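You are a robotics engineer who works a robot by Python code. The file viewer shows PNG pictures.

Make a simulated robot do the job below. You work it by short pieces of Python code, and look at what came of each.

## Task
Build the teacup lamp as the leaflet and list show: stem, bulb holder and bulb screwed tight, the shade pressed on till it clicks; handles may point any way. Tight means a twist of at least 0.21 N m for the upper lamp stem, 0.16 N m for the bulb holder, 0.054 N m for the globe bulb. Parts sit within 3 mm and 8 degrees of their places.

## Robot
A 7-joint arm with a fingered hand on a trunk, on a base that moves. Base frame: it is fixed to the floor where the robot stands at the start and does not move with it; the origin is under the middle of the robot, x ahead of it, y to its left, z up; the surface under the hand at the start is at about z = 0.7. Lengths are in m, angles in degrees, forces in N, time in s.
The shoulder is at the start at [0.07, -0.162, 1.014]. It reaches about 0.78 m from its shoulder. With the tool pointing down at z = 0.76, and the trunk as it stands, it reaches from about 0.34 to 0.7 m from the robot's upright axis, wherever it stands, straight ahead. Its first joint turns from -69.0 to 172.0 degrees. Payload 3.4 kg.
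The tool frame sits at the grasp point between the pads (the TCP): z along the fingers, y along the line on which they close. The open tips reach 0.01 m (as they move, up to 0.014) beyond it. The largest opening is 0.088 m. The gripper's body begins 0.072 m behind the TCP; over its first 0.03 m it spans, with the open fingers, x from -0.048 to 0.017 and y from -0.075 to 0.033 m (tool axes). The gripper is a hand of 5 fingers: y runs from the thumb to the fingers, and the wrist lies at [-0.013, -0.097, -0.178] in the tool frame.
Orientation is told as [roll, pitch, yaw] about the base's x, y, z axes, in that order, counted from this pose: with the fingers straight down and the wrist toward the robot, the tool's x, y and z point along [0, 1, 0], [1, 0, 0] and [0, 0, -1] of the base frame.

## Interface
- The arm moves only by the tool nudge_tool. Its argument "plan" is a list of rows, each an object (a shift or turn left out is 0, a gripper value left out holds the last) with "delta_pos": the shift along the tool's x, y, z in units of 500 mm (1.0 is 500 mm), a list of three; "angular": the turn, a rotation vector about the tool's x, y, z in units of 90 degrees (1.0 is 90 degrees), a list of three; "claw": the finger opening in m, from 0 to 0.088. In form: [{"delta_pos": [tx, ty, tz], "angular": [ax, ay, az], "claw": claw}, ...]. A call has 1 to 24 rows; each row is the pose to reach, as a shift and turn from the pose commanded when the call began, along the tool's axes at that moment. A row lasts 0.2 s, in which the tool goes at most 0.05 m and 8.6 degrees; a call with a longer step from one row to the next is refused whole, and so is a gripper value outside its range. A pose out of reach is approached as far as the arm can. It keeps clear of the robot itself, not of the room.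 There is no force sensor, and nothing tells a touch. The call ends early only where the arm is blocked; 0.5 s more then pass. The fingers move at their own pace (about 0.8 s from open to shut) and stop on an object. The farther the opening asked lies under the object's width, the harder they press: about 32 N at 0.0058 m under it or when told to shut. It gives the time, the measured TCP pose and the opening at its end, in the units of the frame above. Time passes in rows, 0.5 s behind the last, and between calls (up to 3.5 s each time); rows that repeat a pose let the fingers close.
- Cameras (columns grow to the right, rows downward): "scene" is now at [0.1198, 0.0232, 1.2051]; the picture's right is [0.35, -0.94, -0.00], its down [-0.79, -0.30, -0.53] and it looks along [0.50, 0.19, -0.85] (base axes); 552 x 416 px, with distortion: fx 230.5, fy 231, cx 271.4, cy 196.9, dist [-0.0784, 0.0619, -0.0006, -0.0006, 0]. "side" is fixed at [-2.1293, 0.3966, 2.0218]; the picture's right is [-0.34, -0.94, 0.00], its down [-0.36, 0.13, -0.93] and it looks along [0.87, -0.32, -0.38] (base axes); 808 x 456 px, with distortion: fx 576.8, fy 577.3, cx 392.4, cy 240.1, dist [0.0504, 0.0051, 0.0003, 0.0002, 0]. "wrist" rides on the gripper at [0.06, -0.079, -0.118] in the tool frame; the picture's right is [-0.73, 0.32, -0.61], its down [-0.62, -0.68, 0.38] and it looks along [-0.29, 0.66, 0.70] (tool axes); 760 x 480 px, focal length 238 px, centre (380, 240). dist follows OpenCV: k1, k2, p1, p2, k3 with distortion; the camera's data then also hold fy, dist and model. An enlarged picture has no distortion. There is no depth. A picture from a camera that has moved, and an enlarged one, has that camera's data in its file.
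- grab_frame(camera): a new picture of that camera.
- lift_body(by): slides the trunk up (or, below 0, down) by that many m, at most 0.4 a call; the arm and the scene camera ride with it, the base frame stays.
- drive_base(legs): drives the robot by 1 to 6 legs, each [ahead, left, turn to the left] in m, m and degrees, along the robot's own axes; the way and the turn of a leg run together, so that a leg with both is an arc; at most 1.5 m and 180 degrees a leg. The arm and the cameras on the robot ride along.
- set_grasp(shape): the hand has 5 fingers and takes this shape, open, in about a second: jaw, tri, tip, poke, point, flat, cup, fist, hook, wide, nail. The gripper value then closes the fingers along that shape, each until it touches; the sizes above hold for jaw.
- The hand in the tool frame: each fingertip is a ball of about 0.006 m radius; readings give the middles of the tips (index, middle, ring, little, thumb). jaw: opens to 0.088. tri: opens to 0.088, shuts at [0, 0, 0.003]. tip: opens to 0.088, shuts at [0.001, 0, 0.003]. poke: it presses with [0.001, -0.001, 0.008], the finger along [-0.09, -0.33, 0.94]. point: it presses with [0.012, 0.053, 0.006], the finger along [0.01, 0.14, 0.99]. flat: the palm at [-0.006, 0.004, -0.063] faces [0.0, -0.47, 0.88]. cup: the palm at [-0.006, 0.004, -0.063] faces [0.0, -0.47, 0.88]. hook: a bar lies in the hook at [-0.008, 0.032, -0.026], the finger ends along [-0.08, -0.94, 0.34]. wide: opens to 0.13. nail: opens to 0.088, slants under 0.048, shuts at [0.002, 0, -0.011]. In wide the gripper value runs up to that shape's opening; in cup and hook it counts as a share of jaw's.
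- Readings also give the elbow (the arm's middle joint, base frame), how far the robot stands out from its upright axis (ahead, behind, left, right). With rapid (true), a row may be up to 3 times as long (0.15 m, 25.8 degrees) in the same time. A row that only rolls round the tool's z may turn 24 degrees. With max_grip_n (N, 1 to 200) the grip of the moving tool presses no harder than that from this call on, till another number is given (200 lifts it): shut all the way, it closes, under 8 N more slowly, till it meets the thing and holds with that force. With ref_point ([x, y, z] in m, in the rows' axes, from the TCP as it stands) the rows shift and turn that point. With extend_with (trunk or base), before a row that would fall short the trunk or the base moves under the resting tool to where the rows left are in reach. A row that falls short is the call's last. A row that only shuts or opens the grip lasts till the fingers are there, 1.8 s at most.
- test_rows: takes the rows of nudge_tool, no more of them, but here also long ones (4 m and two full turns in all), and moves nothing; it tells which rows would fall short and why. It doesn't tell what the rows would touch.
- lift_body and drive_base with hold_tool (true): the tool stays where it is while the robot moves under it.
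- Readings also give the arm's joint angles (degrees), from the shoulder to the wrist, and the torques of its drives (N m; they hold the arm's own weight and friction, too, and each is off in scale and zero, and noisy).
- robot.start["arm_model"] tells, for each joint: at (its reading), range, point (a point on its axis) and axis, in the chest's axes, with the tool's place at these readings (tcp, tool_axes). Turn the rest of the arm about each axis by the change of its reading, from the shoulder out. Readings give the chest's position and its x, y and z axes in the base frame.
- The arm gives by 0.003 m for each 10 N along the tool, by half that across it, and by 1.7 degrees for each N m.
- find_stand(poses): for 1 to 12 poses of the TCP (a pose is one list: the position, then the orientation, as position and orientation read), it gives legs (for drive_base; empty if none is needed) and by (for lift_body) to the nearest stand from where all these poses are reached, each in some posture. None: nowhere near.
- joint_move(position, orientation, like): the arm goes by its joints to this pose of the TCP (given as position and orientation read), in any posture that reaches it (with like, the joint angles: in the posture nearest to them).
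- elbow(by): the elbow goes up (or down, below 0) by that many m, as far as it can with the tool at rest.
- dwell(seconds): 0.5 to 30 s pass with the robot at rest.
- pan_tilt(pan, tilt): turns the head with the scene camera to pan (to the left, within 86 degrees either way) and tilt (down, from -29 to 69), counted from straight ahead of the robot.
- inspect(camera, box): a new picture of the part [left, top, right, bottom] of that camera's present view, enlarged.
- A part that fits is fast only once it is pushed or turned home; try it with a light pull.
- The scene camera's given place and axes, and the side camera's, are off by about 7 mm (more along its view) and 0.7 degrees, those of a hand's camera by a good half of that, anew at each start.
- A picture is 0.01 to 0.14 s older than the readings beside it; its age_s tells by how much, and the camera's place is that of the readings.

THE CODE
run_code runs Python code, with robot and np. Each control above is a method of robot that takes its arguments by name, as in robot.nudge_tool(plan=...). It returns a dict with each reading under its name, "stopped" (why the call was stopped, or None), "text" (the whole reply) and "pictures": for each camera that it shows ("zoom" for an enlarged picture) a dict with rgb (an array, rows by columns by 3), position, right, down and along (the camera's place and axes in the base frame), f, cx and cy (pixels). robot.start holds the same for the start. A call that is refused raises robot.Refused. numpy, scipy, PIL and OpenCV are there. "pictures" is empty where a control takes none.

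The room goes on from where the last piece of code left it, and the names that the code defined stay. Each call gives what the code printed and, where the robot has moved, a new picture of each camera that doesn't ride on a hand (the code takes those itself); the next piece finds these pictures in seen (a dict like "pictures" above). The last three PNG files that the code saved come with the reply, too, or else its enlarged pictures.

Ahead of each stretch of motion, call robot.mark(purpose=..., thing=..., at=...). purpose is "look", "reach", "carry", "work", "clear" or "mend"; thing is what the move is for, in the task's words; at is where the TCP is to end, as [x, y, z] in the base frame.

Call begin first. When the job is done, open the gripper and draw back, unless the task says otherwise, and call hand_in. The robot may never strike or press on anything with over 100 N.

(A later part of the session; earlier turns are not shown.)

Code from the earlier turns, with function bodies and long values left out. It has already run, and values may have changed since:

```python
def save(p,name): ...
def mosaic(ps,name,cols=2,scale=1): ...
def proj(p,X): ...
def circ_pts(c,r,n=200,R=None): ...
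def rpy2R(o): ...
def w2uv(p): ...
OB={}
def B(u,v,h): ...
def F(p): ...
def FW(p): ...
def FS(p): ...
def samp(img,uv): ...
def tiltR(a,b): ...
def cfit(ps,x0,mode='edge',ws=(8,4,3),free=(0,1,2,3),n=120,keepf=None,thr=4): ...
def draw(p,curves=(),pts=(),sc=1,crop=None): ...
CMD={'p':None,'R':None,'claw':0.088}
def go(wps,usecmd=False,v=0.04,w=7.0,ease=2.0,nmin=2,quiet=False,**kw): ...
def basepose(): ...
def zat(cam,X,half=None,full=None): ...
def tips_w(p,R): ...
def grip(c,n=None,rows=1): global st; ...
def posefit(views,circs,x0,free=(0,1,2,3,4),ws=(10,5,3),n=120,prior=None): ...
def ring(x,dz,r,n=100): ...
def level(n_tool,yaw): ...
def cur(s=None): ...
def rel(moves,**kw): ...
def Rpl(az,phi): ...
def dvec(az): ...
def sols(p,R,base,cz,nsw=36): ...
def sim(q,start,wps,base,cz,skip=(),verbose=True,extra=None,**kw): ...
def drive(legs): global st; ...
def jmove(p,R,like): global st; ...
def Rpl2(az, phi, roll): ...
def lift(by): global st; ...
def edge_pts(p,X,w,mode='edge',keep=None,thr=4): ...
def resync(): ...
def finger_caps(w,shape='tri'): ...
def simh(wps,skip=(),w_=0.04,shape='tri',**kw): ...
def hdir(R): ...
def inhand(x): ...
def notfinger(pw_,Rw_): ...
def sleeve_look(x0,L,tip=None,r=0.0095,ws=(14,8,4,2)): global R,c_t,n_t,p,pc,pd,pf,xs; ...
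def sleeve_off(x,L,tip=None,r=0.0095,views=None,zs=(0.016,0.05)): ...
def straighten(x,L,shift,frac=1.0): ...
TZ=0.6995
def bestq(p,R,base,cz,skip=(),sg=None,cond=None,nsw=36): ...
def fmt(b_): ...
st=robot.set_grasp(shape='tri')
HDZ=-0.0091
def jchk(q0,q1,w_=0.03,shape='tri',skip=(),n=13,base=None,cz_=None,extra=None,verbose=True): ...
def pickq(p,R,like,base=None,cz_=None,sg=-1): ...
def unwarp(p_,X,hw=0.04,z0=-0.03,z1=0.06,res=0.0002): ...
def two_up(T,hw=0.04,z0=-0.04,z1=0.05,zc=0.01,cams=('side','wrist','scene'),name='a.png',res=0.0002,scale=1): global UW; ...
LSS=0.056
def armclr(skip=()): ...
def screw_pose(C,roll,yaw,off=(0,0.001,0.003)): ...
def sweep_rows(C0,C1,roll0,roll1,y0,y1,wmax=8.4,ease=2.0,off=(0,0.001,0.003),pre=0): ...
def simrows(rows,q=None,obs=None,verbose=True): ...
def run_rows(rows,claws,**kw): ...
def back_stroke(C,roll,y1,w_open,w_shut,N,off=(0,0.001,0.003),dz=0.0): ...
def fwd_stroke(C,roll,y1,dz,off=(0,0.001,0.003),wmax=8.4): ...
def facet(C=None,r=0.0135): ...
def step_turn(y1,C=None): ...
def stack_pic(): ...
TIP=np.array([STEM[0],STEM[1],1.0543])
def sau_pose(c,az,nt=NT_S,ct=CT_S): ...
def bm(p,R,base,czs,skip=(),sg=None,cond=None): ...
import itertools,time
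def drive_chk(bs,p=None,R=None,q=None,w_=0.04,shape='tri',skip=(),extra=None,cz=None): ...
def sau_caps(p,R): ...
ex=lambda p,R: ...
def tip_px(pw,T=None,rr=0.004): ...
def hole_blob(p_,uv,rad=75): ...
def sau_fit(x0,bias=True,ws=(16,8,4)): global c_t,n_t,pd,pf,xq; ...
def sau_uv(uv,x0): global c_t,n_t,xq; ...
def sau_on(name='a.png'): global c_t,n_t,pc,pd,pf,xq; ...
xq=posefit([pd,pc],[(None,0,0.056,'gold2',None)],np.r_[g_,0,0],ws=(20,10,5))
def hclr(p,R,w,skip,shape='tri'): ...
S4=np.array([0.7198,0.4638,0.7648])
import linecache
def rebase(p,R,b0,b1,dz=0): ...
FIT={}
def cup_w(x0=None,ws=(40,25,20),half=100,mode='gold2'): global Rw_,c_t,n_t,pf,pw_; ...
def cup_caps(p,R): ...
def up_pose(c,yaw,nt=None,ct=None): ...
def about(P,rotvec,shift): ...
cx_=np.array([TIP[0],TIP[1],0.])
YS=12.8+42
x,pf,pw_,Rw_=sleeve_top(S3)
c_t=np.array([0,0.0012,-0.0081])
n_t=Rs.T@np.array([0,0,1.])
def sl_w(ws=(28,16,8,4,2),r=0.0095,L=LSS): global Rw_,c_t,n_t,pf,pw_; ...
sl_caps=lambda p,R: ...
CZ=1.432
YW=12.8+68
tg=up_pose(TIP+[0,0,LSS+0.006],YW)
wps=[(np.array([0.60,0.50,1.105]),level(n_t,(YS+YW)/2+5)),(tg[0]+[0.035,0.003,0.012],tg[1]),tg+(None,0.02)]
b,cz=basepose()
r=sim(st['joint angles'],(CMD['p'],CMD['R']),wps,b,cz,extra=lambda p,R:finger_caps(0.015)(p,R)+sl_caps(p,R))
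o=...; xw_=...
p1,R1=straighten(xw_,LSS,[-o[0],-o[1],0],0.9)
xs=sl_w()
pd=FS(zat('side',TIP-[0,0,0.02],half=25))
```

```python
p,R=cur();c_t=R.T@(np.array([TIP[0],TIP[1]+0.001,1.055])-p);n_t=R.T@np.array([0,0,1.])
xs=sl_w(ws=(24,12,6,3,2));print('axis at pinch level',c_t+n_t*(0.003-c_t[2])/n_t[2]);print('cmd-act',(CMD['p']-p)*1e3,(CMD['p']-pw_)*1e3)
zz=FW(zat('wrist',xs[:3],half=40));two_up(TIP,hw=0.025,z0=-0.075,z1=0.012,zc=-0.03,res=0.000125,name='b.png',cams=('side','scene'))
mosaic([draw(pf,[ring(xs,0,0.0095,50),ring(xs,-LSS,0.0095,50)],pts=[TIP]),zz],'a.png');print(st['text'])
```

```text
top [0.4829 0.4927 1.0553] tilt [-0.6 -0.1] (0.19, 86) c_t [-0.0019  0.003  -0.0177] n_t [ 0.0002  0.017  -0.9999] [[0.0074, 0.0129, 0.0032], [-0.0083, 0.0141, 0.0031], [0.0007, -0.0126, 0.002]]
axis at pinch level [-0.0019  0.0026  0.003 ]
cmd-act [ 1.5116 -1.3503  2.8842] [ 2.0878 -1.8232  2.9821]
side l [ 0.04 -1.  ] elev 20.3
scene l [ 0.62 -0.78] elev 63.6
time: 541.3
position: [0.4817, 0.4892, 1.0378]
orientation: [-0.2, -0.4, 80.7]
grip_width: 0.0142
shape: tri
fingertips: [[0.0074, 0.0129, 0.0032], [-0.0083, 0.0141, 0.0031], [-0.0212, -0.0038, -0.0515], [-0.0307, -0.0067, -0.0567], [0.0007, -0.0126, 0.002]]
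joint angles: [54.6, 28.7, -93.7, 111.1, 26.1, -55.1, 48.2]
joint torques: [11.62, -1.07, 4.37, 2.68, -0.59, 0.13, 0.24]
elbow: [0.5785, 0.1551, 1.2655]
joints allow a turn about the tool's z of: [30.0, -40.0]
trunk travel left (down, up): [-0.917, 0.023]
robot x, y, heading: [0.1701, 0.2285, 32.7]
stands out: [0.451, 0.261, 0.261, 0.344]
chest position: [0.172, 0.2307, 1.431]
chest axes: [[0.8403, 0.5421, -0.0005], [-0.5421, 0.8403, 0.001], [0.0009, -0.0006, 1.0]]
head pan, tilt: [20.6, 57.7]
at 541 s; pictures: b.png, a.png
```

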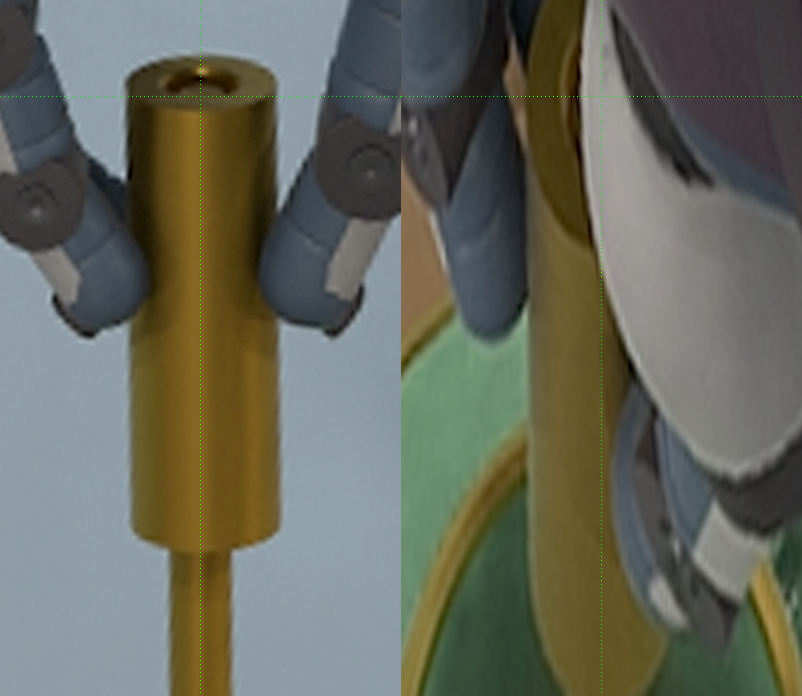

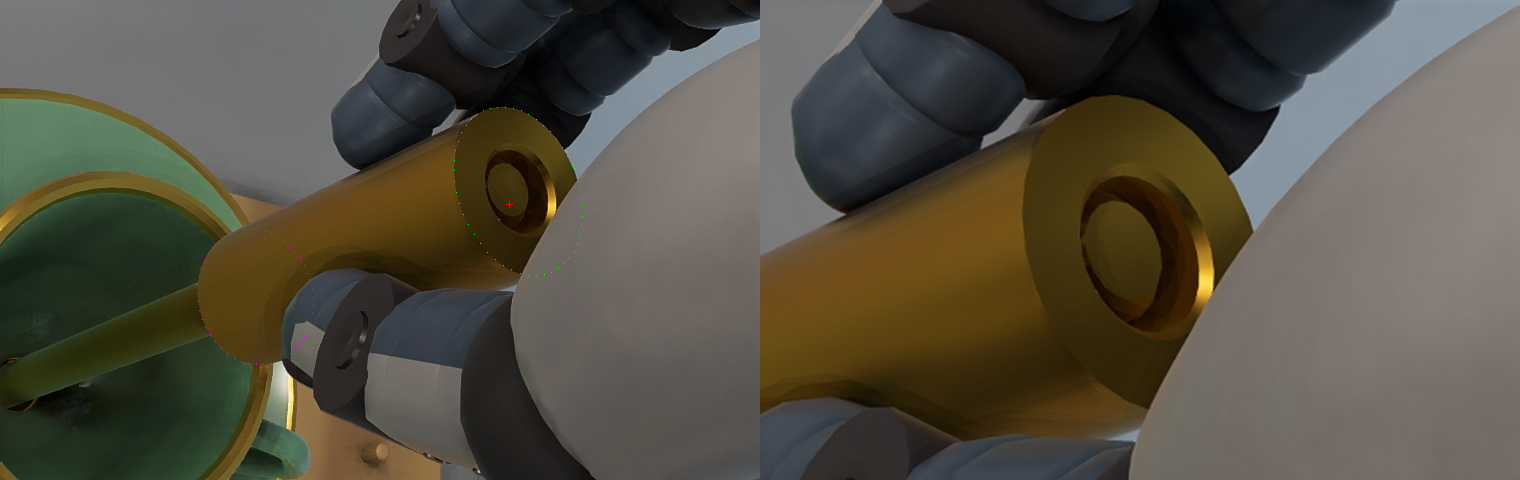

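```python
PINS=np.array([-0.0008,0.0026,0.003]);P=CMD['p']+CMD['R']@PINS
wps=[about(P,dvec(YW)*2,[0.001,-0.0002,-0.006])+(None,0.006),about(P,dvec(YW)*16.5,[0.0005,0.0004,-0.028])+(None,0.006)]
r=simh(wps,w_=0.015,skip=('stem','lamp'),w=3.5)
go(wps,usecmd=True,w=3.5)
p,R=cur();c_t=R.T@(np.array([TIP[0],TIP[1]+0.001,1.055-0.028])-p);n_t=R.T@np.array([0,0,1.])
xs=sl_w(ws=(24,12,6,3,2));print('axis at pinch level',c_t+n_t*(0.003-c_t[2])/n_t[2],st['joint torques'])
two_up(TIP,hw=0.05,z0=-0.11,z1=0.04,zc=-0.03,res=0.00025,name='b.png',cams=('side','scene'));save({'rgb':draw(pf,[ring(xs,0,0.0095,50),ring(xs,-LSS,0.0095,50)],pts=[TIP])},'a.png')
```

```text
q [ 56  31 -96  99  48 -33  38] margin 28 err 0.000 |q6|min 33 dq 4 ez 1.27 arm 0.127 rod hand 0.006 rod rows 8
t 543.5 pos [0.4821, 0.4884, 1.0109] rpy [16.3, -0.1, 80.6] w 0.0133 q [55.8, 30.9, -97.0, 99.5, 46.1, -32.9, 39.7] elbow [0.586, 0.1438, 1.272] chest z 1.4317 stopped None
  rows 8 err mm [-1.6  0.3 -2.3] deg [-0.32  0.02 -0.09]
top [0.4826 0.4916 1.0276] tilt [0.2 0. ] (0.19, 87) c_t [ 0.0054  0.0023 -0.0168] n_t [ 0.2802  0.0002 -0.9599] [[0.0074, 0.0129, 0.0032], [-0.0066, 0.0139, 0.0029], [0.0005, -0.0133, 0.0026]]
axis at pinch level [-0.0004  0.0023  0.003 ] [12.08, -0.4, 4.43, 1.7, -0.24, 0.21, 0.22]
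side l [ 0.04 -1.  ] elev 20.3
scene l [ 0.62 -0.78] elev 63.7
at 543 s; pictures: scene, side, b.png, a.png
```

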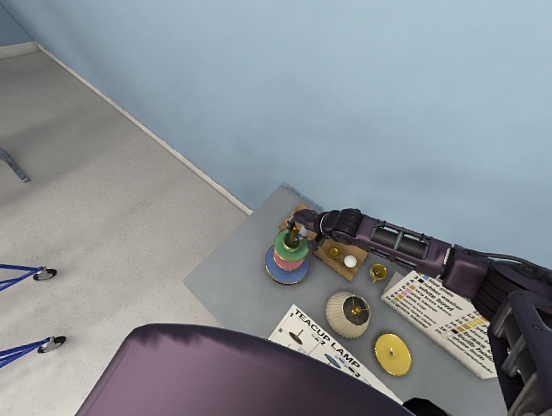

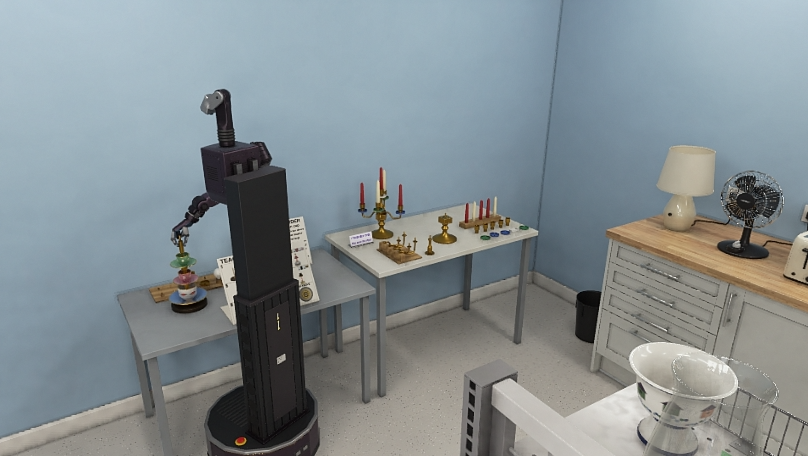

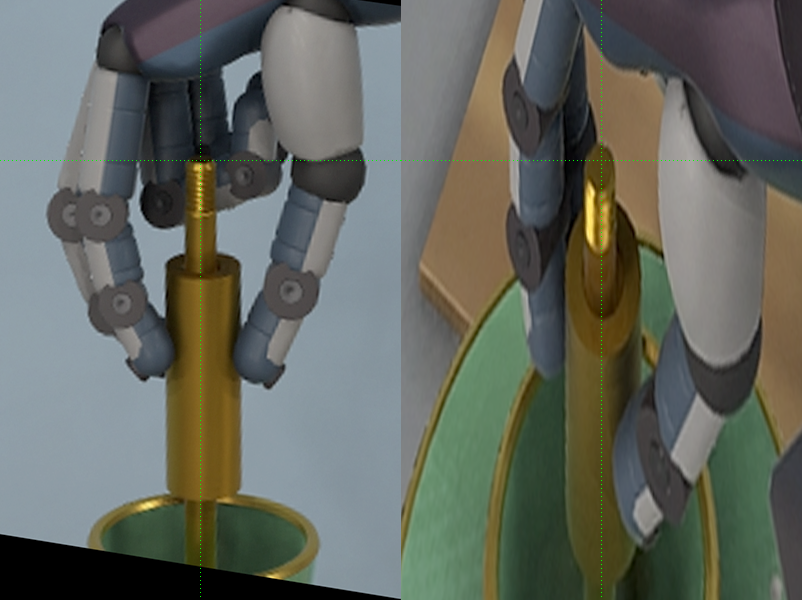

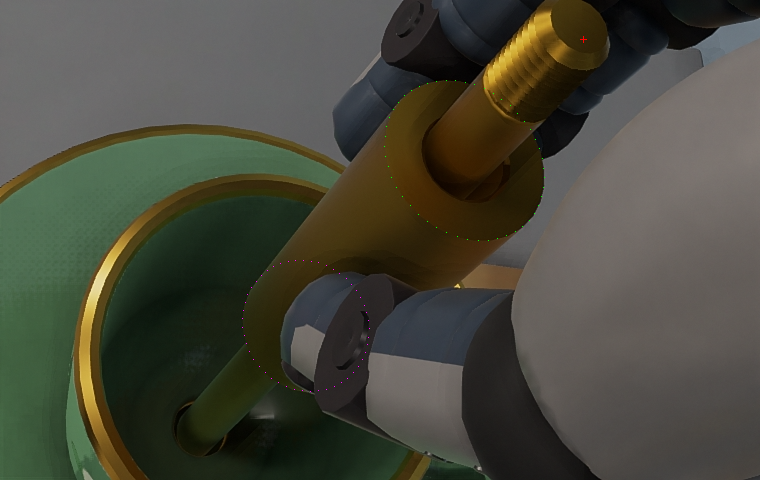

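```python
P=CMD['p']+CMD['R']@PINS
p1,R1=about(P,dvec(YW)*1.2,[0,0,0])
go([(p1+[0,0,-0.015],R1,None,0.012),(p1+[0,0,-0.047],R1,None,0.01)],usecmd=True)
xs=sl_w(ws=(24,12,6,3,2));print(st['joint torques'],hclr(*cur(),0.0205,('stem','lamp','rod')))
two_up(TIP,hw=0.05,z0=-0.14,z1=0.01,zc=-0.06,res=0.00025,name='b.png',cams=('side','scene'));save({'rgb':draw(pf,[ring(xs,0,0.0095,50),ring(xs,-LSS,0.0095,50)],pts=[TIP])},'a.png')
```

```text
t 545.4 pos [0.4803, 0.4885, 0.9626] rpy [17.5, -0.4, 80.7] w 0.0144 q [52.0, 27.7, -99.4, 89.3, 48.4, -24.9, 34.6] elbow [0.5671, 0.1549, 1.2506] chest z 1.4318 stopped None
  rows 7 err mm [-2.3  0.4 -3.4] deg [-0.03 -0.05 -0.01]
top [0.4835 0.4913 0.9801] tilt [-0.5  1.5] (0.12, 88) c_t [ 0.0055  0.0021 -0.0172] n_t [ 0.2772  0.0212 -0.9606] [[0.0074, 0.0129, 0.0032], [-0.0066, 0.0139, 0.0029], [-0.0003, -0.0129, 0.0012]]
[10.4, 0.26, 3.29, 1.83, -0.05, 0.0, 0.27] (np.float64(0.0003680489066958878), 'gcupL', 9)
side l [ 0.04 -1.  ] elev 20.3
scene l [ 0.63 -0.78] elev 63.7
at 545 s; pictures: scene, side, b.png, a.png
```

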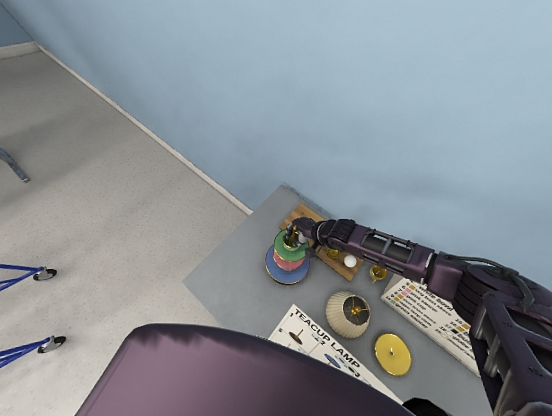

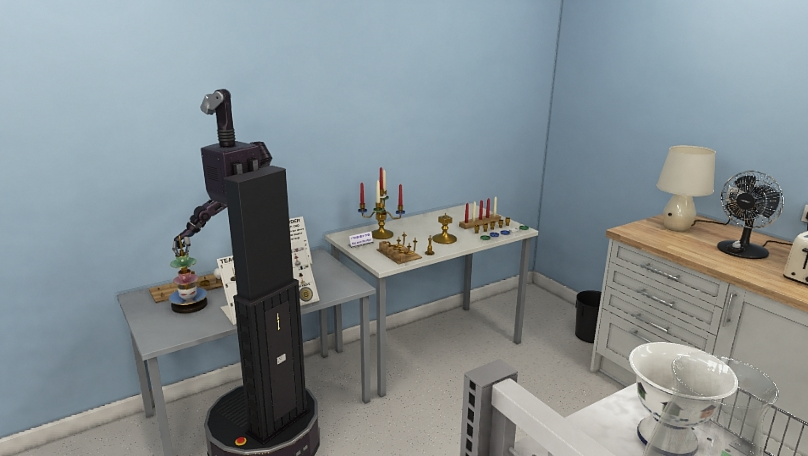

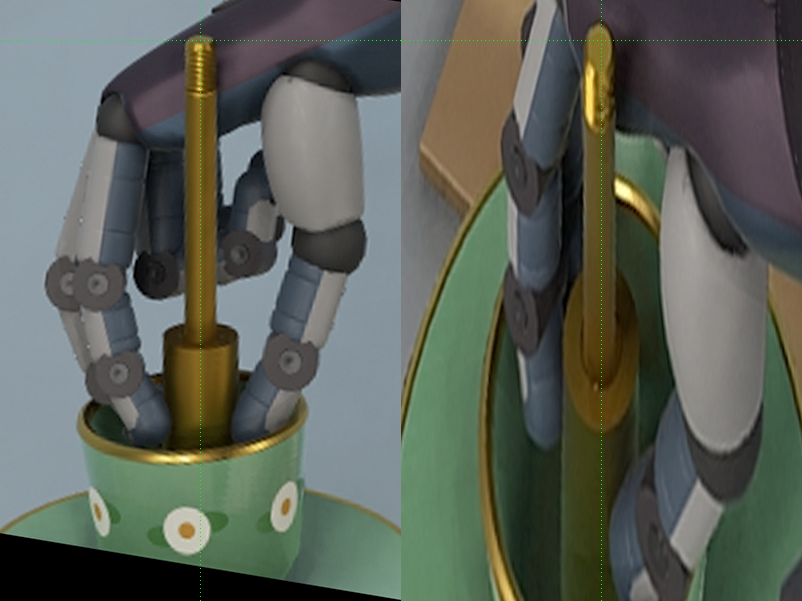

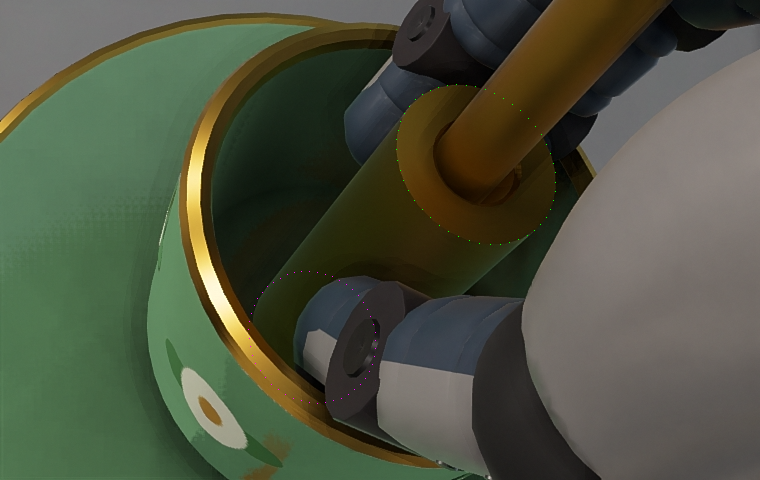

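```python
xh=hdir(CMD['R']);p0=CMD['p'].copy()
robot.mark(purpose="clear",thing="short brass sleeve",at=[float(x) for x in p0-xh*0.05+[0,0,0.05]])
grip(0.0198,12)
wps=[(p0+[0.0008,0,0.012],None,0.0205,0.008),(p0+[0.0008,0,0.026],None,0.03,0.012),(p0-xh*0.05+[0,0,0.05],None,0.032,0.025)]
go(wps,usecmd=True)
def stack_top(z0,r=0.0095,name='a.png'):
    g_=np.array([TIP[0],TIP[1],z0]);pd=FS(zat('side',g_,half=20));pc=F(zat('scene',g_,half=22));im,s,z,l=unwarp(pd,g_,0.06,-0.06,0.03,0.0002)
    im=np.clip(255*(im/255.)**0.8,0,255).astype('u1');im[np.argmin(np.abs(z)),::3]=(0,255,0)
    mosaic([im,draw(pd,[circ_pts(g_,r,40)]),draw(pc,[circ_pts(g_,r,40)])],name,cols=3)
stack_top(0.9718)
```

```text
grip w 0.0189 tips [[0.0065, 0.0153, 0.0026], [-0.0072, 0.0161, 0.0023], [-0.0211, -0.0057, -0.0509], [-0.0311, -0.0058, -0.0562], [-0.0003, -0.0129, 0.0012]] stopped None
t 548.3 pos [0.5325, 0.4811, 1.0105] rpy [17.5, -0.2, 80.6] w 0.0307 q [63.7, 32.4, -104.5, 92.1, 65.6, -23.4, 25.7] elbow [0.6016, 0.1454, 1.3056] chest z 1.4314 stopped None
  rows 7 err mm [-0.9  1.1 -5.3] deg [-0.25 -0.   -0.07]
at 548 s; pictures: scene, side
```

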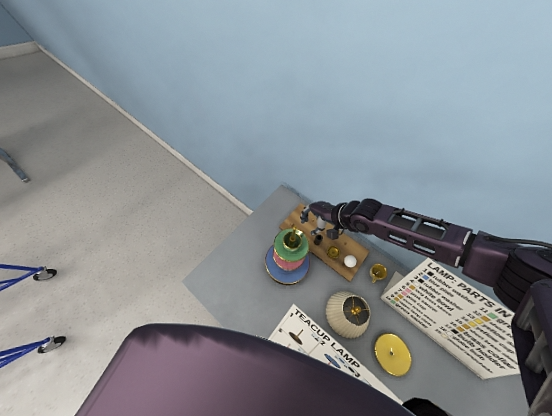

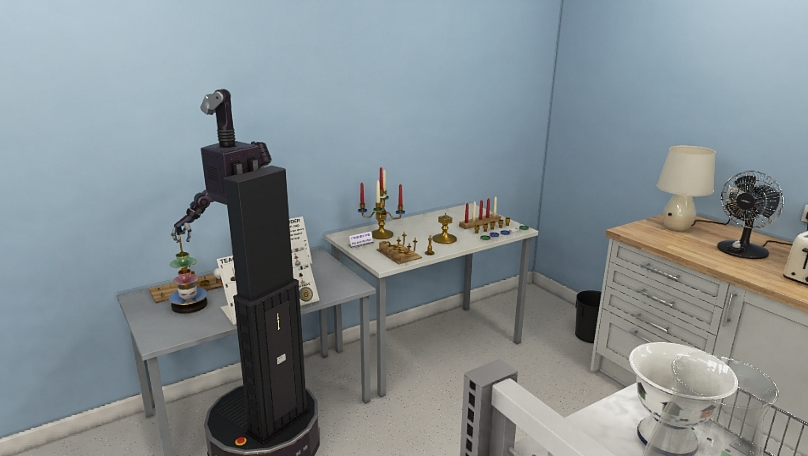

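```python
def stack_top(z0,r=0.0095,name='a.png'):
    g_=np.array([TIP[0],TIP[1],z0]);pd=FS(zat('side',g_,half=20));pc=F(zat('scene',g_,half=22));im,s,z,l=unwarp(pd,g_,0.06,-0.06,0.03,0.0002)
    im=np.clip(255*(im/255.)**0.8,0,255).astype('u1');im[np.argmin(np.abs(z)),::3]=(0,255,0)
    mosaic([im,draw(pc,[circ_pts(g_,r,40)])],name)
stack_top(0.9718)
```

```text
at 548 s; pictures: a.png
```

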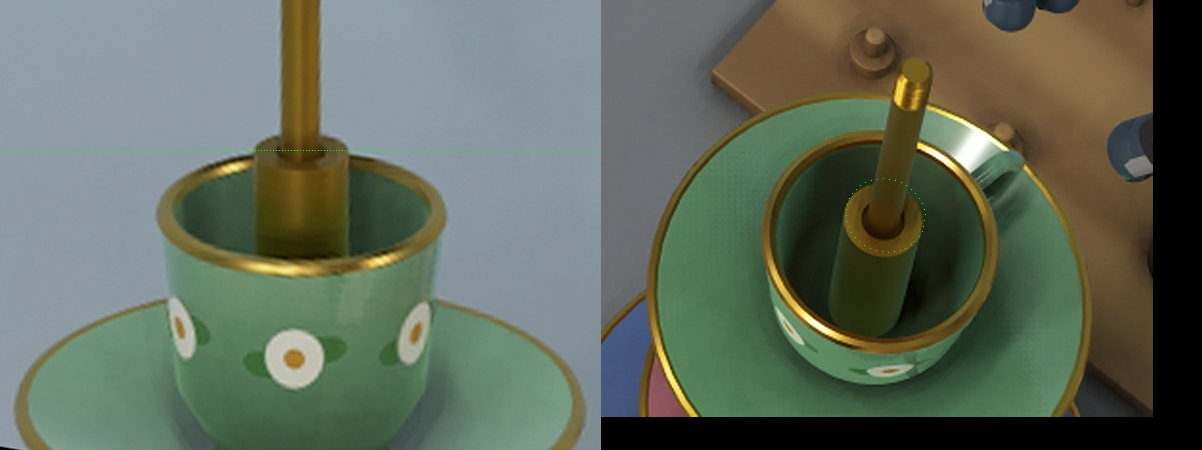

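```python
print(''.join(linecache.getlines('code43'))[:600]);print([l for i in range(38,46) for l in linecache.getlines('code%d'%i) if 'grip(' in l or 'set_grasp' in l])
OB['gsl']=np.vstack([circ_pts(cx_+[0,0,z],0.0095,10) for z in(0.963,0.972)])
YSA=FIT['ysau'][:3].copy()
def fing_at(c,az,phi,roll,r,z,w):
    R=Rpl2(az,phi,roll);t=np.array([0,w/2+0.0062,0.003]);return np.array([c[0],c[1],z])-dvec(az)*r-R@t,R
PINU=np.array([0,0.002,0.003])
def atU(pin,R): return (pin-R@PINU,R)
def ys_seq(azr,azl):
    az=12.8+azr;dd=dvec(az);pre=fing_at(YSA,az,47,6,0.077,TZ+0.005,0.022);fin=(pre[0]+dd*0.049,pre[1]);pin=fin[0]+fin[1]@PINU
    hov=(pre[0]-dd*0.008+[0,0,0.05],pre[1])
    s1=[pre,fin,atU(pin+[0,0,0.008],Rpl2(az,38,4)),atU(pin-dd*0.008+[0,0,0.025],Rpl2(az,20,2)),atU(pin-dd*0.02+[0,0,0.06],Rpl(az,5)),atU(pin-dd*0.02+[0,0,0.13],Rpl(az,5))]
    al=12.8+azl;s2=[(np.r_[(pin[:2]+TIP[:2])/2-dd[:2]*0.03,1.06],Rpl((az+al)/2,5)),(TIP-dvec(al)*0.14+[0,0,0.04],Rpl(al,5)),(TIP-dvec(al)*0.044+[0,0,0.03],Rpl(al,5)),(TIP-dvec(al)*0.044-[0,0,0.07],Rpl(al,5))]
    return hov,s1,s2
t0=time.time()
for stand in [w2uv(basepose()[0][:2])[:2].tolist()+[basepose()[0][2]-12.8],(0.12,0.21,20),(0.12,0.21,8),(0.06,0.2,12)]:
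  b_=B(*stand)
  for azr in(65,80):
    for CZ in(1.25,1.30):
      hov,s1,s2=ys_seq(azr,95);best=[]
      for x in sols(*hov,b_,CZ,24):
        if x[3]<15 or x[0][2]>0: continue
        r=sim(x[0],hov,s1,b_,CZ,skip=('ysau','table'),verbose=False)
        if r['err']>1e-3: continue
        r2=sim(r['q'],(r['end'][0]+[0,0,1.43-CZ],r['end'][1]),s2,b_,1.43,skip=('ysau','rod'),verbose=False)
        if r2['err']<1e-3: best.append((round(min(r['m'],r2['m'])),round(min(r['arm'][0],r['hand'][0]),3),round(r2['hand'][0],3),x[0].round().astype(int).tolist(),r['q'].round().astype(int).tolist(),r2['q'].round().astype(int).tolist()))
      best=[x for x in best if x[1]>0.03]
      print(np.round(stand,2),azr,CZ,sorted(best)[::-1][:1])
print(time.time()-t0)
```

```text
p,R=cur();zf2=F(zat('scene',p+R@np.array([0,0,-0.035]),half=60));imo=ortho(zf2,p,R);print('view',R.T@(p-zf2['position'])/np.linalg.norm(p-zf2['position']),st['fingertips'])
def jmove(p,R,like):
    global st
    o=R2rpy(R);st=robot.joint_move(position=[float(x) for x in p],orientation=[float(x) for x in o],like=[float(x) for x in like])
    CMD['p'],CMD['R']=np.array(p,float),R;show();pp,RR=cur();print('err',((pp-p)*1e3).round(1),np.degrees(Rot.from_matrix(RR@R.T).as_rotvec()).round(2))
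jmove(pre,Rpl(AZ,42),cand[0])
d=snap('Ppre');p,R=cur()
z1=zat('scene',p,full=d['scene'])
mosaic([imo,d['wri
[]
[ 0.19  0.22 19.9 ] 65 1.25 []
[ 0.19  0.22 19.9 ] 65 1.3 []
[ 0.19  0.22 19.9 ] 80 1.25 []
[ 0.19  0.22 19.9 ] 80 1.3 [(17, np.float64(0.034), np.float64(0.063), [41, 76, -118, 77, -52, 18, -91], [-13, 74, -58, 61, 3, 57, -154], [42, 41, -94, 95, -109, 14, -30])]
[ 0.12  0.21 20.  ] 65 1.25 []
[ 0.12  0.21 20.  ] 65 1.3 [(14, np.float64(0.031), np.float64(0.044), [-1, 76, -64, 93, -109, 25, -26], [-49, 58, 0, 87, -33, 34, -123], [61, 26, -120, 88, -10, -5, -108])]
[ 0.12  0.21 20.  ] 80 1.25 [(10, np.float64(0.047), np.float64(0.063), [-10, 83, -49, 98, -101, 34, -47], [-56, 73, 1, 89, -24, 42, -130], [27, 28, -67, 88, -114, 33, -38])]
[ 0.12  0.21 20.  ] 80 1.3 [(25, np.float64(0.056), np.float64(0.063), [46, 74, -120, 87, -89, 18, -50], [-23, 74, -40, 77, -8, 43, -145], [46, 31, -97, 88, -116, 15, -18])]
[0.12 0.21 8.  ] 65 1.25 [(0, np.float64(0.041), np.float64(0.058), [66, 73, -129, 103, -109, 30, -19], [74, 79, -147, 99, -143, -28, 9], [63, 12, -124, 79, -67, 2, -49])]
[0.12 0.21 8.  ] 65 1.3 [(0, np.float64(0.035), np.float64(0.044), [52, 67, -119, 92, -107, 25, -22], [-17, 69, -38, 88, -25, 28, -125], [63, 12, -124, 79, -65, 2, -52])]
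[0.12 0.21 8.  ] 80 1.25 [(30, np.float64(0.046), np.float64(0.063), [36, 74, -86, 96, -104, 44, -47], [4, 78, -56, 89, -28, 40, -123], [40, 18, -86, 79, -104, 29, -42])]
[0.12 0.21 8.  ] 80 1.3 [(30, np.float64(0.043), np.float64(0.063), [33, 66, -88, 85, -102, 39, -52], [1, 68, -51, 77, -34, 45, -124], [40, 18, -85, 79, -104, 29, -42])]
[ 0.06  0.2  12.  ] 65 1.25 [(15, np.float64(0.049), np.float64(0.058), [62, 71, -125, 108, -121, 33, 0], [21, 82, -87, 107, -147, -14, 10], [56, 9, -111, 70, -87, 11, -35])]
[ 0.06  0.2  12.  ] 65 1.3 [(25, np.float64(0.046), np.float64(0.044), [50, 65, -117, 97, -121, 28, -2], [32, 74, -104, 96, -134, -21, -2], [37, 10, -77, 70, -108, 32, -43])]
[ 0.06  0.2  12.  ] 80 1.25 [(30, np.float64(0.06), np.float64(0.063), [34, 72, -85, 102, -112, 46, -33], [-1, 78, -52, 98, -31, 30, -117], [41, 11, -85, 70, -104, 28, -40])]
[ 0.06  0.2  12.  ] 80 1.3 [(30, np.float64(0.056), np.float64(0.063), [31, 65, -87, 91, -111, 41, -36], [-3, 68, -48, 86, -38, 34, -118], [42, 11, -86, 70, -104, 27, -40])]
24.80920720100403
at 548 s; pictures: none, as the robot has not moved
```

```python
YCU=np.array([0.7365,0.2478,0.7475])
for roll in(0,10):
    print(roll,[(y,'%.3f %s'%hclr(YCU-[0,0,0.009],rpy2R([roll,0,12.8+y]),0.07,('ycup',))[:2]) for y in(-100,-80,-60,-45,40,55,70,90)])
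for stand in[(0.12,0.21,8),(0.14,0.22,10),(0.12,0.23,12)]:
    b_=B(*stand);print(stand)
    for y in(-75,-60,-48,45,60):
        r=[(bestq(YCU-[0,0,0.009],rpy2R([8,0,12.8+y]),b_,cz_,('ycup',),nsw=24),cz_) for cz_ in(1.2,1.25,1.3)];r=[x for x in r if x[0]]
        if r: x=max(r,key=lambda t:t[0][0]);print('   ycup',y,x[1],fmt(x[0]),'c%.3f'%x[0][3][0])
    for nm,X in(('s4',S4-[0,0,0.007]),('collar',np.array([0.6625,0.4123,0.72])),('holder',np.array([0.6438,0.4877,0.745])),('bulb',np.array([0.670,0.3425,0.762]))):
        r=[(bestq(X,rpy2R([2,0,12.8+y]),b_,cz_,(nm,),nsw=24),y,cz_) for y in(0,30,55) for cz_ in(1.18,1.24)];r=[x for x in r if x[0]]
        if r: x=max(r,key=lambda t:t[0][0]);print('  ',nm,x[1:],fmt(x[0]),'c%.3f'%x[0][3][0])
```

```text
0 [(-100, '0.007 wall'), (-80, '0.022 list'), (-60, '0.012 list'), (-45, '0.009 list'), (40, '-0.006 list'), (55, '-0.015 list'), (70, '-0.026 list'), (90, '-0.038 list')]
10 [(-100, '0.010 list'), (-80, '0.019 list'), (-60, '0.007 list'), (-45, '0.000 list'), (40, '-0.024 list'), (55, '-0.030 list'), (70, '-0.038 list'), (90, '-0.020 list')]
(0.12, 0.21, 8)
   ycup -75 1.25 m15 [  61   -3 -129   30   68  -66  145] ez1.09 c0.083
   ycup -60 1.25 m16 [  65    4 -131   48   57  -62  146] ez1.10 c0.087
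   ycup -48 1.3 m27 [  49    4 -102   32   28  -54  127] ez1.09 c0.077
   s4 (30, 1.18) m20 [ 64  -3 -96  39  54 -34  39] ez1.04 c0.069
   collar (55, 1.18) m35 [ 54  12 -86  59  59 -33   6] ez1.00 c0.037
   holder (55, 1.18) m22 [ 62  -1 -97  48  66 -31  12] ez1.03 c0.060
   bulb (55, 1.24) m46 [ 52  23 -88  67  61 -28   4] ez1.06 c0.081
(0.14, 0.22, 10)
   ycup -75 1.25 m14 [  65    6 -132   46   66  -67  154] ez1.10 c0.083
   ycup -60 1.3 m22 [  53    6 -118   35   45  -59  141] ez1.10 c0.087
   ycup -48 1.3 m26 [  55   11 -119   46   37  -55  140] ez1.11 c0.077
   s4 (30, 1.18) m30 [ 59   7 -84  54  40 -41  43] ez1.02 c0.063
   collar (55, 1.18) m42 [ 54  19 -87  68  54 -32  13] ez1.00 c0.047
   holder (55, 1.18) m30 [ 56   7 -85  60  52 -38  16] ez1.01 c0.051
   bulb (55, 1.24) m53 [ 52  30 -89  74  57 -27  10] ez1.07 c0.084
(0.12, 0.23, 12)
   ycup -75 1.25 m12 [  66    6 -132   50   66  -69  158] ez1.11 c0.083
   ycup -60 1.3 m19 [  54    7 -118   40   44  -62  145] ez1.11 c0.087
   ycup -48 1.3 m23 [  55   12 -119   49   36  -58  143] ez1.11 c0.077
   s4 (30, 1.18) m31 [ 59   8 -85  56  37 -43  47] ez1.02 c0.069
   collar (55, 1.18) m43 [ 53  20 -87  70  49 -34  20] ez1.00 c0.054
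   holder (55, 1.18) m30 [ 55   7 -85  62  48 -39  21] ez1.01 c0.058
   bulb (55, 1.24) m52 [ 51  30 -89  77  50 -29  18] ez1.06 c0.084
at 548 s; pictures: none, as the robot has not moved
```

```python
F3=B(0.135,0.22,10);CZ=1.27
for azr in(80,90):
  hov,s1,s2=ys_seq(azr,95)
  for x in sols(*hov,F3,CZ,36):
    if x[3]<15 or x[0][2]>0: continue
    r=sim(x[0],hov,s1,F3,CZ,skip=('ysau','table'),verbose=False);r2=sim(r['q'],(r['end'][0]+[0,0,1.43-CZ],r['end'][1]),s2,F3,1.43,skip=('ysau','rod'),verbose=False)
    print(azr,x[0].round().astype(int),'m%.0f e%.3f arm %.3f hand %.3f'%(r['m'],r['err'],r['arm'][0],r['hand'][0]),r['q'].round().astype(int),'| m%.0f e%.3f'%(r2['m'],r2['err']),r2['q'].round().astype(int))
```

```text
80 [  52   74 -113   92   83  -32  131] m2 e0.000 arm 0.056 hand 0.091 [  2  78 -60  83 162 -42  46] | m3 e0.000 [  53   22 -108   85   74  -12  156]
80 [  52   74 -113   92  -97   32  -49] m33 e0.000 arm 0.056 hand 0.091 [   5   78  -63   83  -17   42 -135] | m27 e0.000 [  47   23  -99   85 -106   19  -31]
80 [ 28  75 -83  92  78 -39 129] m8 e0.000 arm 0.045 hand 0.091 [ -7  76 -47  83 156 -43  50] | m9 e0.000 [ 37  23 -83  85  71 -29 141]
80 [  28   75  -83   92 -102   39  -51] m35 e0.000 arm 0.045 hand 0.091 [  -7   76  -47   83  -24   43 -130] | m27 e0.000 [  36   23  -82   85 -109   29  -39]
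80 [  6  72 -54  92  74 -47 126] m23 e0.000 arm 0.033 hand 0.091 [-21  71 -25  83 141 -47  59] | m21 e0.000 [ 26  20 -66  85  66 -40 133]
80 [   6   72  -54   92 -106   47  -54] m30 e0.000 arm 0.032 hand 0.091 [ -21   71  -25   83  -39   47 -121] | m27 e0.000 [  26   20  -66   85 -114   40  -47]
80 [ -7  67 -34  92  70 -54 123] m23 e0.000 arm 0.020 hand 0.091 [-27  63  -8  83 126 -54  68] | m21 e0.000 [ 20  17 -55  85  62 -47 128]
80 [  -7   67  -34   92 -110   54  -57] m23 e0.000 arm 0.020 hand 0.091 [ -27   63   -8   83  -54   54 -112] | m21 e0.000 [  20   17  -55   85 -118   47  -52]
80 [-14  61 -20  92  65 -61 119] m17 e0.000 arm 0.009 hand 0.091 [-28  56   1  83 115 -62  73] | m15 e0.000 [ 16  14 -48  85  59 -52 125]
80 [ -14   61  -20   92 -115   61  -61] m18 e0.000 arm 0.009 hand 0.091 [ -28   56    1   83  -65   61 -107] | m15 e0.000 [  16   14  -48   85 -121   52  -55]
90 [  54   71 -114   88   88  -34  117] m8 e0.000 arm 0.067 hand 0.089 [ 20  75 -75  76 156 -51  46] | m1 e0.000 [  57   20 -115   85   70   -8  165]
90 [  54   71 -114   88  -92   34  -63] m27 e0.000 arm 0.067 hand 0.089 [  20   75  -75   76  -24   51 -134] | m30 e0.000 [  52   22 -106   85 -106   14  -26]
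90 [ 34  72 -87  88  82 -42 116] m15 e0.000 arm 0.056 hand 0.089 [  9  74 -59  76 149 -53  50] | m11 e0.000 [ 40  23 -87  85  72 -26 143]
90 [ 34  72 -87  88 -98  42 -64] m25 e0.000 arm 0.056 hand 0.089 [   9   74  -59   76  -31   53 -130] | m30 e0.000 [  39   23  -87   85 -108   26  -37]
90 [ 15  71 -61  88  77 -49 114] m21 e0.000 arm 0.043 hand 0.089 [ -5  70 -38  76 138 -57  56] | m20 e0.000 [ 28  21 -69  85  67 -38 135]
90 [  15   71  -61   88 -103   49  -66] m21 e0.000 arm 0.043 hand 0.089 [  -5   70  -38   76  -42   57 -124] | m26 e0.000 [  28   21  -69   85 -113   38  -45]
90 [  1  67 -40  88  71 -56 111] m15 e0.000 arm 0.029 hand 0.089 [-14  64 -19  76 125 -63  63] | m19 e0.000 [ 21  17 -57  85  63 -46 129]
90 [   1   67  -40   88 -109   56  -69] m15 e0.000 arm 0.029 hand 0.089 [ -14   64  -19   76  -55   63 -117] | m19 e0.000 [  21   17  -57   85 -117   46  -51]
90 [ -7  61 -26  88  66 -63 108] m9 e0.000 arm 0.016 hand 0.089 [-17  57  -7  76 114 -70  67] | m12 e0.000 [ 16  14 -48  85  59 -52 125]
90 [  -7   61  -26   88 -114   63  -72] m9 e0.000 arm 0.016 hand 0.089 [ -17   57   -7   76  -66   70 -113] | m12 e0.000 [  16   14  -48   85 -121   52  -55]
at 548 s; pictures: none, as the robot has not moved
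```

```python
azy=12.8+80;d=dvec(azy);hov,s1,s2=ys_seq(80,95);b,cz=basepose();dz=cz-CZ
legs,pp,RR=drive_chk([b,F3],w_=0.031)
hov=(hov[0]+[0,0,0.04],hov[1]);qh=pickq(*hov,[40,78,-98,98,-100,36,-50],base=F3,cz_=CZ,sg=1);print(qh.round())
jchk(st['joint angles'],qh,base=F3,cz_=cz,n=13)
sim(qh,hov,s1,F3,CZ,skip=('ysau','table'));
```

```text
[-0.01  -0.049 -9.9  ] leg clearance 0.172 max v 0.22
hand (np.float64(0.041562158086805856), 'rod') arm (np.float64(0.14964056459260044), 'rod') end [0.227 0.652 1.016]
[  48.   80. -102.  100. -100.   39.  -48.]
0.0 [0.581 0.366 1.011] [17. -0. 71.] hand 0.115 gsau arm 0.177 wall
0.08 [0.615 0.346 1.007] [ 3. -7. 80.] hand 0.141 gsau arm 0.176 wall
0.17 [0.643 0.325 1.007] [-12. -10.  91.] hand 0.140 wall arm 0.177 wall
0.25 [0.662 0.304 1.01 ] [-27.  -9. 104.] hand 0.140 wall arm 0.181 wall
0.33 [0.672 0.282 1.015] [-40.  -3. 117.] hand 0.129 list arm 0.185 wall
0.42 [0.674 0.258 1.018] [-50.   6. 129.] hand 0.120 list arm 0.191 wall
0.5 [0.669 0.233 1.019] [-58.  17. 140.] hand 0.119 list arm 0.199 wall
0.58 [0.657 0.204 1.015] [-61.  29. 153.] hand 0.126 list arm 0.206 leaflet
0.67 [0.642 0.17  1.008] [-59.  40. 168.] hand 0.141 list arm 0.199 leaflet
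0.75 [0.624 0.131 0.998] [ -50.   50. -171.] hand 0.131 leaflet arm 0.192 leaflet
0.83 [0.607 0.083 0.986] [ -35.   54. -143.] hand 0.107 leaflet arm 0.187 leaflet
0.92 [0.592 0.029 0.976] [ -18.   51. -115.] hand 0.089 leaflet arm 0.184 leaflet
1.0 [ 0.581 -0.032  0.97 ] [ -8.  43. -93.] hand 0.084 leaflet arm 0.186 leaflet
q [   2   78  -60   83  -18   42 -134] margin 36 err 0.000 |q6|min 22 dq 24 ez 1.12 arm 0.054 leaflet hand 0.087 leaflet rows 14
at 548 s; pictures: none, as the robot has not moved
```

```python
robot.mark(purpose="reach",thing="yellow saucer",at=[float(x) for x in s1[1][0]])
drive(legs);resync();b,cz=basepose();dz=cz-CZ
qh=pickq(*hov,qh,cz_=CZ,sg=1);c_=jchk(st['joint angles'],qh,verbose=False);print(qh.round(),c_)
if min(c_)>0.05:
    jmove(hov[0]+[0,0,dz],hov[1],qh);lift(-dz);resync();print(armclr())
    pc=F(zat('scene',YSA-d*0.02,half=36));zw=zat('wrist',YSA-d*0.03,half=120);pf=FW(zw)
    x1=cfit([pc],list(YSA)+[0.0575],'edge',(8,4),free=(0,1,3));x2=cfit([pf],list(YSA)+[0.0575],'edge',(16,8,4),free=(0,1,2),keepf=lambda p_,X,c:notfinger(*cur())(p_,X));print(x1[:4],x2[:4])
    mosaic([draw(pf,[circ_pts(x2[:3],x2[3])]),draw(pc,[circ_pts(x1[:3],x1[3])])],'a.png');print(st['fingertips'])
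```

```text
t 550.1 pos [0.5839, 0.3708, 1.0113] rpy [17.6, 0.0, 71.0] w 0.031 q [63.7, 32.4, -104.4, 92.1, 65.5, -23.5, 25.7] elbow [0.5937, 0.0267, 1.3025] chest z 1.4316 stopped None
base (0.1863, 0.1802, 23.3) [0.1344 0.2216 0.    ]
[  47.   81. -102.  101. -100.   39.  -48.] [0.0837 0.174 ]
t 553.8 pos [0.5787, -0.0315, 0.9708] rpy [-8.1, 42.7, -93.1] w 0.031 q [45.3, 81.3, -99.9, 101.6, -101.5, 39.2, -46.6] elbow [0.4768, -0.1934, 1.3739] chest z 1.432 stopped None
err [-0.5 -0.4  0.5] [ 0.01 -0.07 -0.37]
t 556.1 pos [0.5785, -0.0314, 0.81] rpy [-8.1, 42.9, -92.9] w 0.031 q [43.8, 81.3, -98.2, 101.5, -101.5, 39.4, -46.8] elbow [0.4774, -0.1965, 1.2158] chest z 1.2704 stopped None
(np.float64(0.0858108377644206), 'leaflet', 1)
[0.5746 0.0434 0.7135 0.0563] [0.5718 0.0489 0.7028 0.0575]
[[0.0069, 0.0206, 0.002], [-0.0068, 0.0219, 0.003], [-0.021, -0.0059, -0.0451], [-0.0303, -0.0071, -0.0519], [0.0, -0.0222, 0.0033]]
at 556 s; pictures: scene, side, a.png
```

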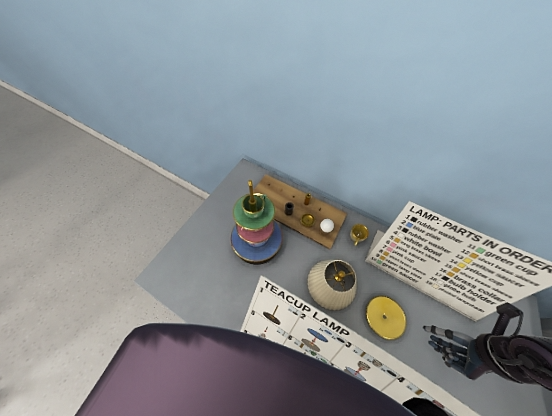

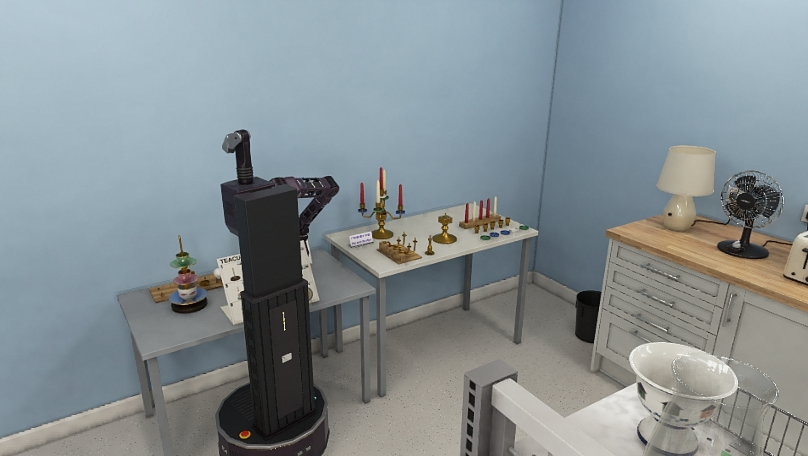

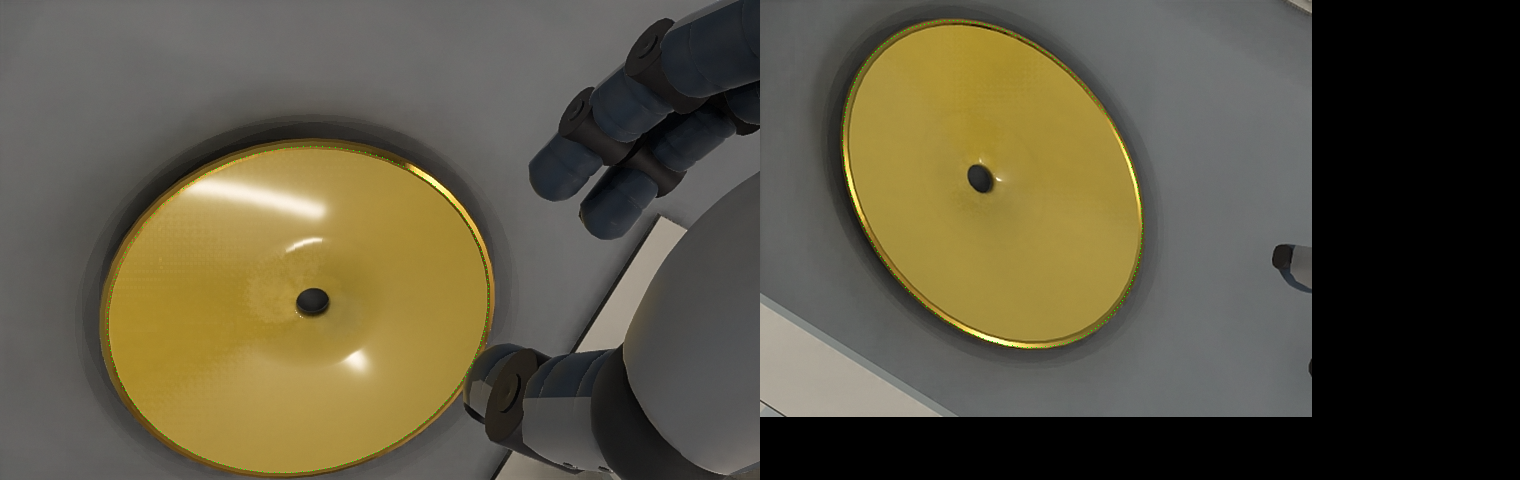

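```python
_ep0=edge_pts
def yout_pts(p,X,w,keep=None,bead=0.0018):
    uv=proj(p,X);t=np.roll(uv,-1,0)-np.roll(uv,1,0);n=np.c_[t[:,1],-t[:,0]];n/=np.linalg.norm(n,axis=1)[:,None]+1e-9
    n*=np.sign(((uv-uv.mean(0))*n).sum(1))[:,None];k=bead*p['f']/np.linalg.norm(X-p['position'],axis=1);c=uv+n*k[:,None]
    s=np.arange(-w,w+.01,0.5);V=samp(p['rgb'].astype('f4'),c[:,None]+n[:,None]*s[None,:,None]);R_,G_,B_=V[...,0],V[...,1],V[...,2]
    m=(R_-B_>0.25*R_+4)&(G_>0.6*R_)&(G_<1.05*R_+3);E=[];h,w_=p['rgb'].shape[:2]
    for i in range(len(uv)):
        if keep is not None and not keep[i]: continue
        if not(2<uv[i,0]<w_-2 and 2<uv[i,1]<h-2) or not m[i,:4].any() or m[i,-3:].any(): continue
        E.append(c[i]+n[i]*(s[np.where(m[i])[0][-1]]+0.25-k[i]))
    return np.array(E).reshape(-1,2)
def edge_pts(p,X,w,mode='edge',keep=None,thr=4): return yout_pts(p,X,w,keep) if mode=='yout' else _ep0(p,X,w,mode,keep,thr)
def ysau_fit(x0,ws=(30,15,8,5),cams=('scene','wrist'),hw=125,name='a.png'):
    global xq,pf,pc,pd,c_t,n_t
    V=[];p,R=cur();nf=notfinger(p,R)
    if 'scene' in cams: pc=F(zat('scene',x0[:3],half=40));V.append(pc)
    if 'wrist' in cams: pf=FW(zat('wrist',x0[:3],half=hw));V.append(pf)
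    if 'side' in cams: pd=FS(zat('side',x0[:3],half=24));V.append(pd)
    xq=posefit(V,[(None,0,0.056,'yout',lambda p_,X,c:nf(p_,X))],x0,ws=ws);n=tiltR(*xq[3:])[:,2];T=tips_w(p,R)[[0,1,4]]-xq[:3];c_t,n_t=inhand(xq)
    print('saucer',xq[:3],'tilt',np.degrees(xq[3:]).round(1),posefit.err,'tips r',np.linalg.norm(T-np.outer(T@n,n),axis=1),'h',T@n,'over table',tips_w(p,R)[[0,1,4],2]-TZ);print('c_t',c_t,'n_t',n_t,np.array(st['fingertips'])[[0,1,4]].tolist())
    mosaic([draw(v,[ring(xq,0,0.056),ring(xq,HDZ,0.0052,24)],pts=[TIP]) for v in V],name);return xq
xq=ysau_fit(np.r_[YSA,0,0]);YSA=np.r_[xq[:2],0.7135]
pre=fing_at(YSA,azy,47,6,0.077,TZ+0.005,0.022)
wps=[(pre[0]+[0,0,0.012],pre[1],0.022,0.025),(pre[0],pre[1],0.022,0.005)];r=simh(wps,skip=('ysau','table'),w_=0.022)
if r['m']>10 and r['arm'][0]>0.03:
    go(wps,usecmd=True,max_grip_n=13);print(armclr(),st['joint torques']);xq=ysau_fit(xq)
```

```text
saucer [0.575  0.0438 0.7131] tilt [ 0.5 -1.1] (0.66, 232) tips r [0.0881 0.0883 0.0556] h [0.0809 0.081  0.1096] over table [0.0939 0.0937 0.1228]
c_t [0.0098 0.0112 0.1212] n_t [-0.1231 -0.6733 -0.729 ] [[0.0069, 0.0206, 0.002], [-0.0068, 0.0219, 0.003], [0.0, -0.0222, 0.0033]]
q [  37   66 -101   81  -96   30  -53] margin 43 err 0.000 |q6|min 30 dq 5 ez 1.15 arm 0.063 leaflet hand 0.085 leaflet rows 8
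t 558.2 pos [0.5815, -0.0244, 0.7189] rpy [-8.4, 41.9, -92.6] w 0.0219 q [36.2, 66.3, -99.4, 81.6, -97.7, 31.0, -52.2] elbow [0.4994, -0.1528, 1.1486] chest z 1.2708 stopped None
  rows 8 err mm [ 1.  -1.7  0.3] deg [-0.74  0.17  0.27]
(np.float64(0.06352389663985547), 'leaflet', 1) [5.01, 4.52, 1.51, -0.25, -0.1, -0.08, 0.26]
saucer [0.5748 0.0436 0.7132] tilt [ 0.8 -1.2] (0.39, 184) tips r [0.0769 0.077  0.0537] h [-0.0069 -0.0039  0.0162] over table [0.0061 0.0088 0.0294]
c_t [-0.0018 -0.0465  0.0499] n_t [-0.1299 -0.6579 -0.7419] [[0.0069, 0.0146, 0.0035], [-0.0078, 0.014, 0.0025], [0.0004, -0.0175, 0.0019]]
at 558 s; pictures: scene, side, a.png
```

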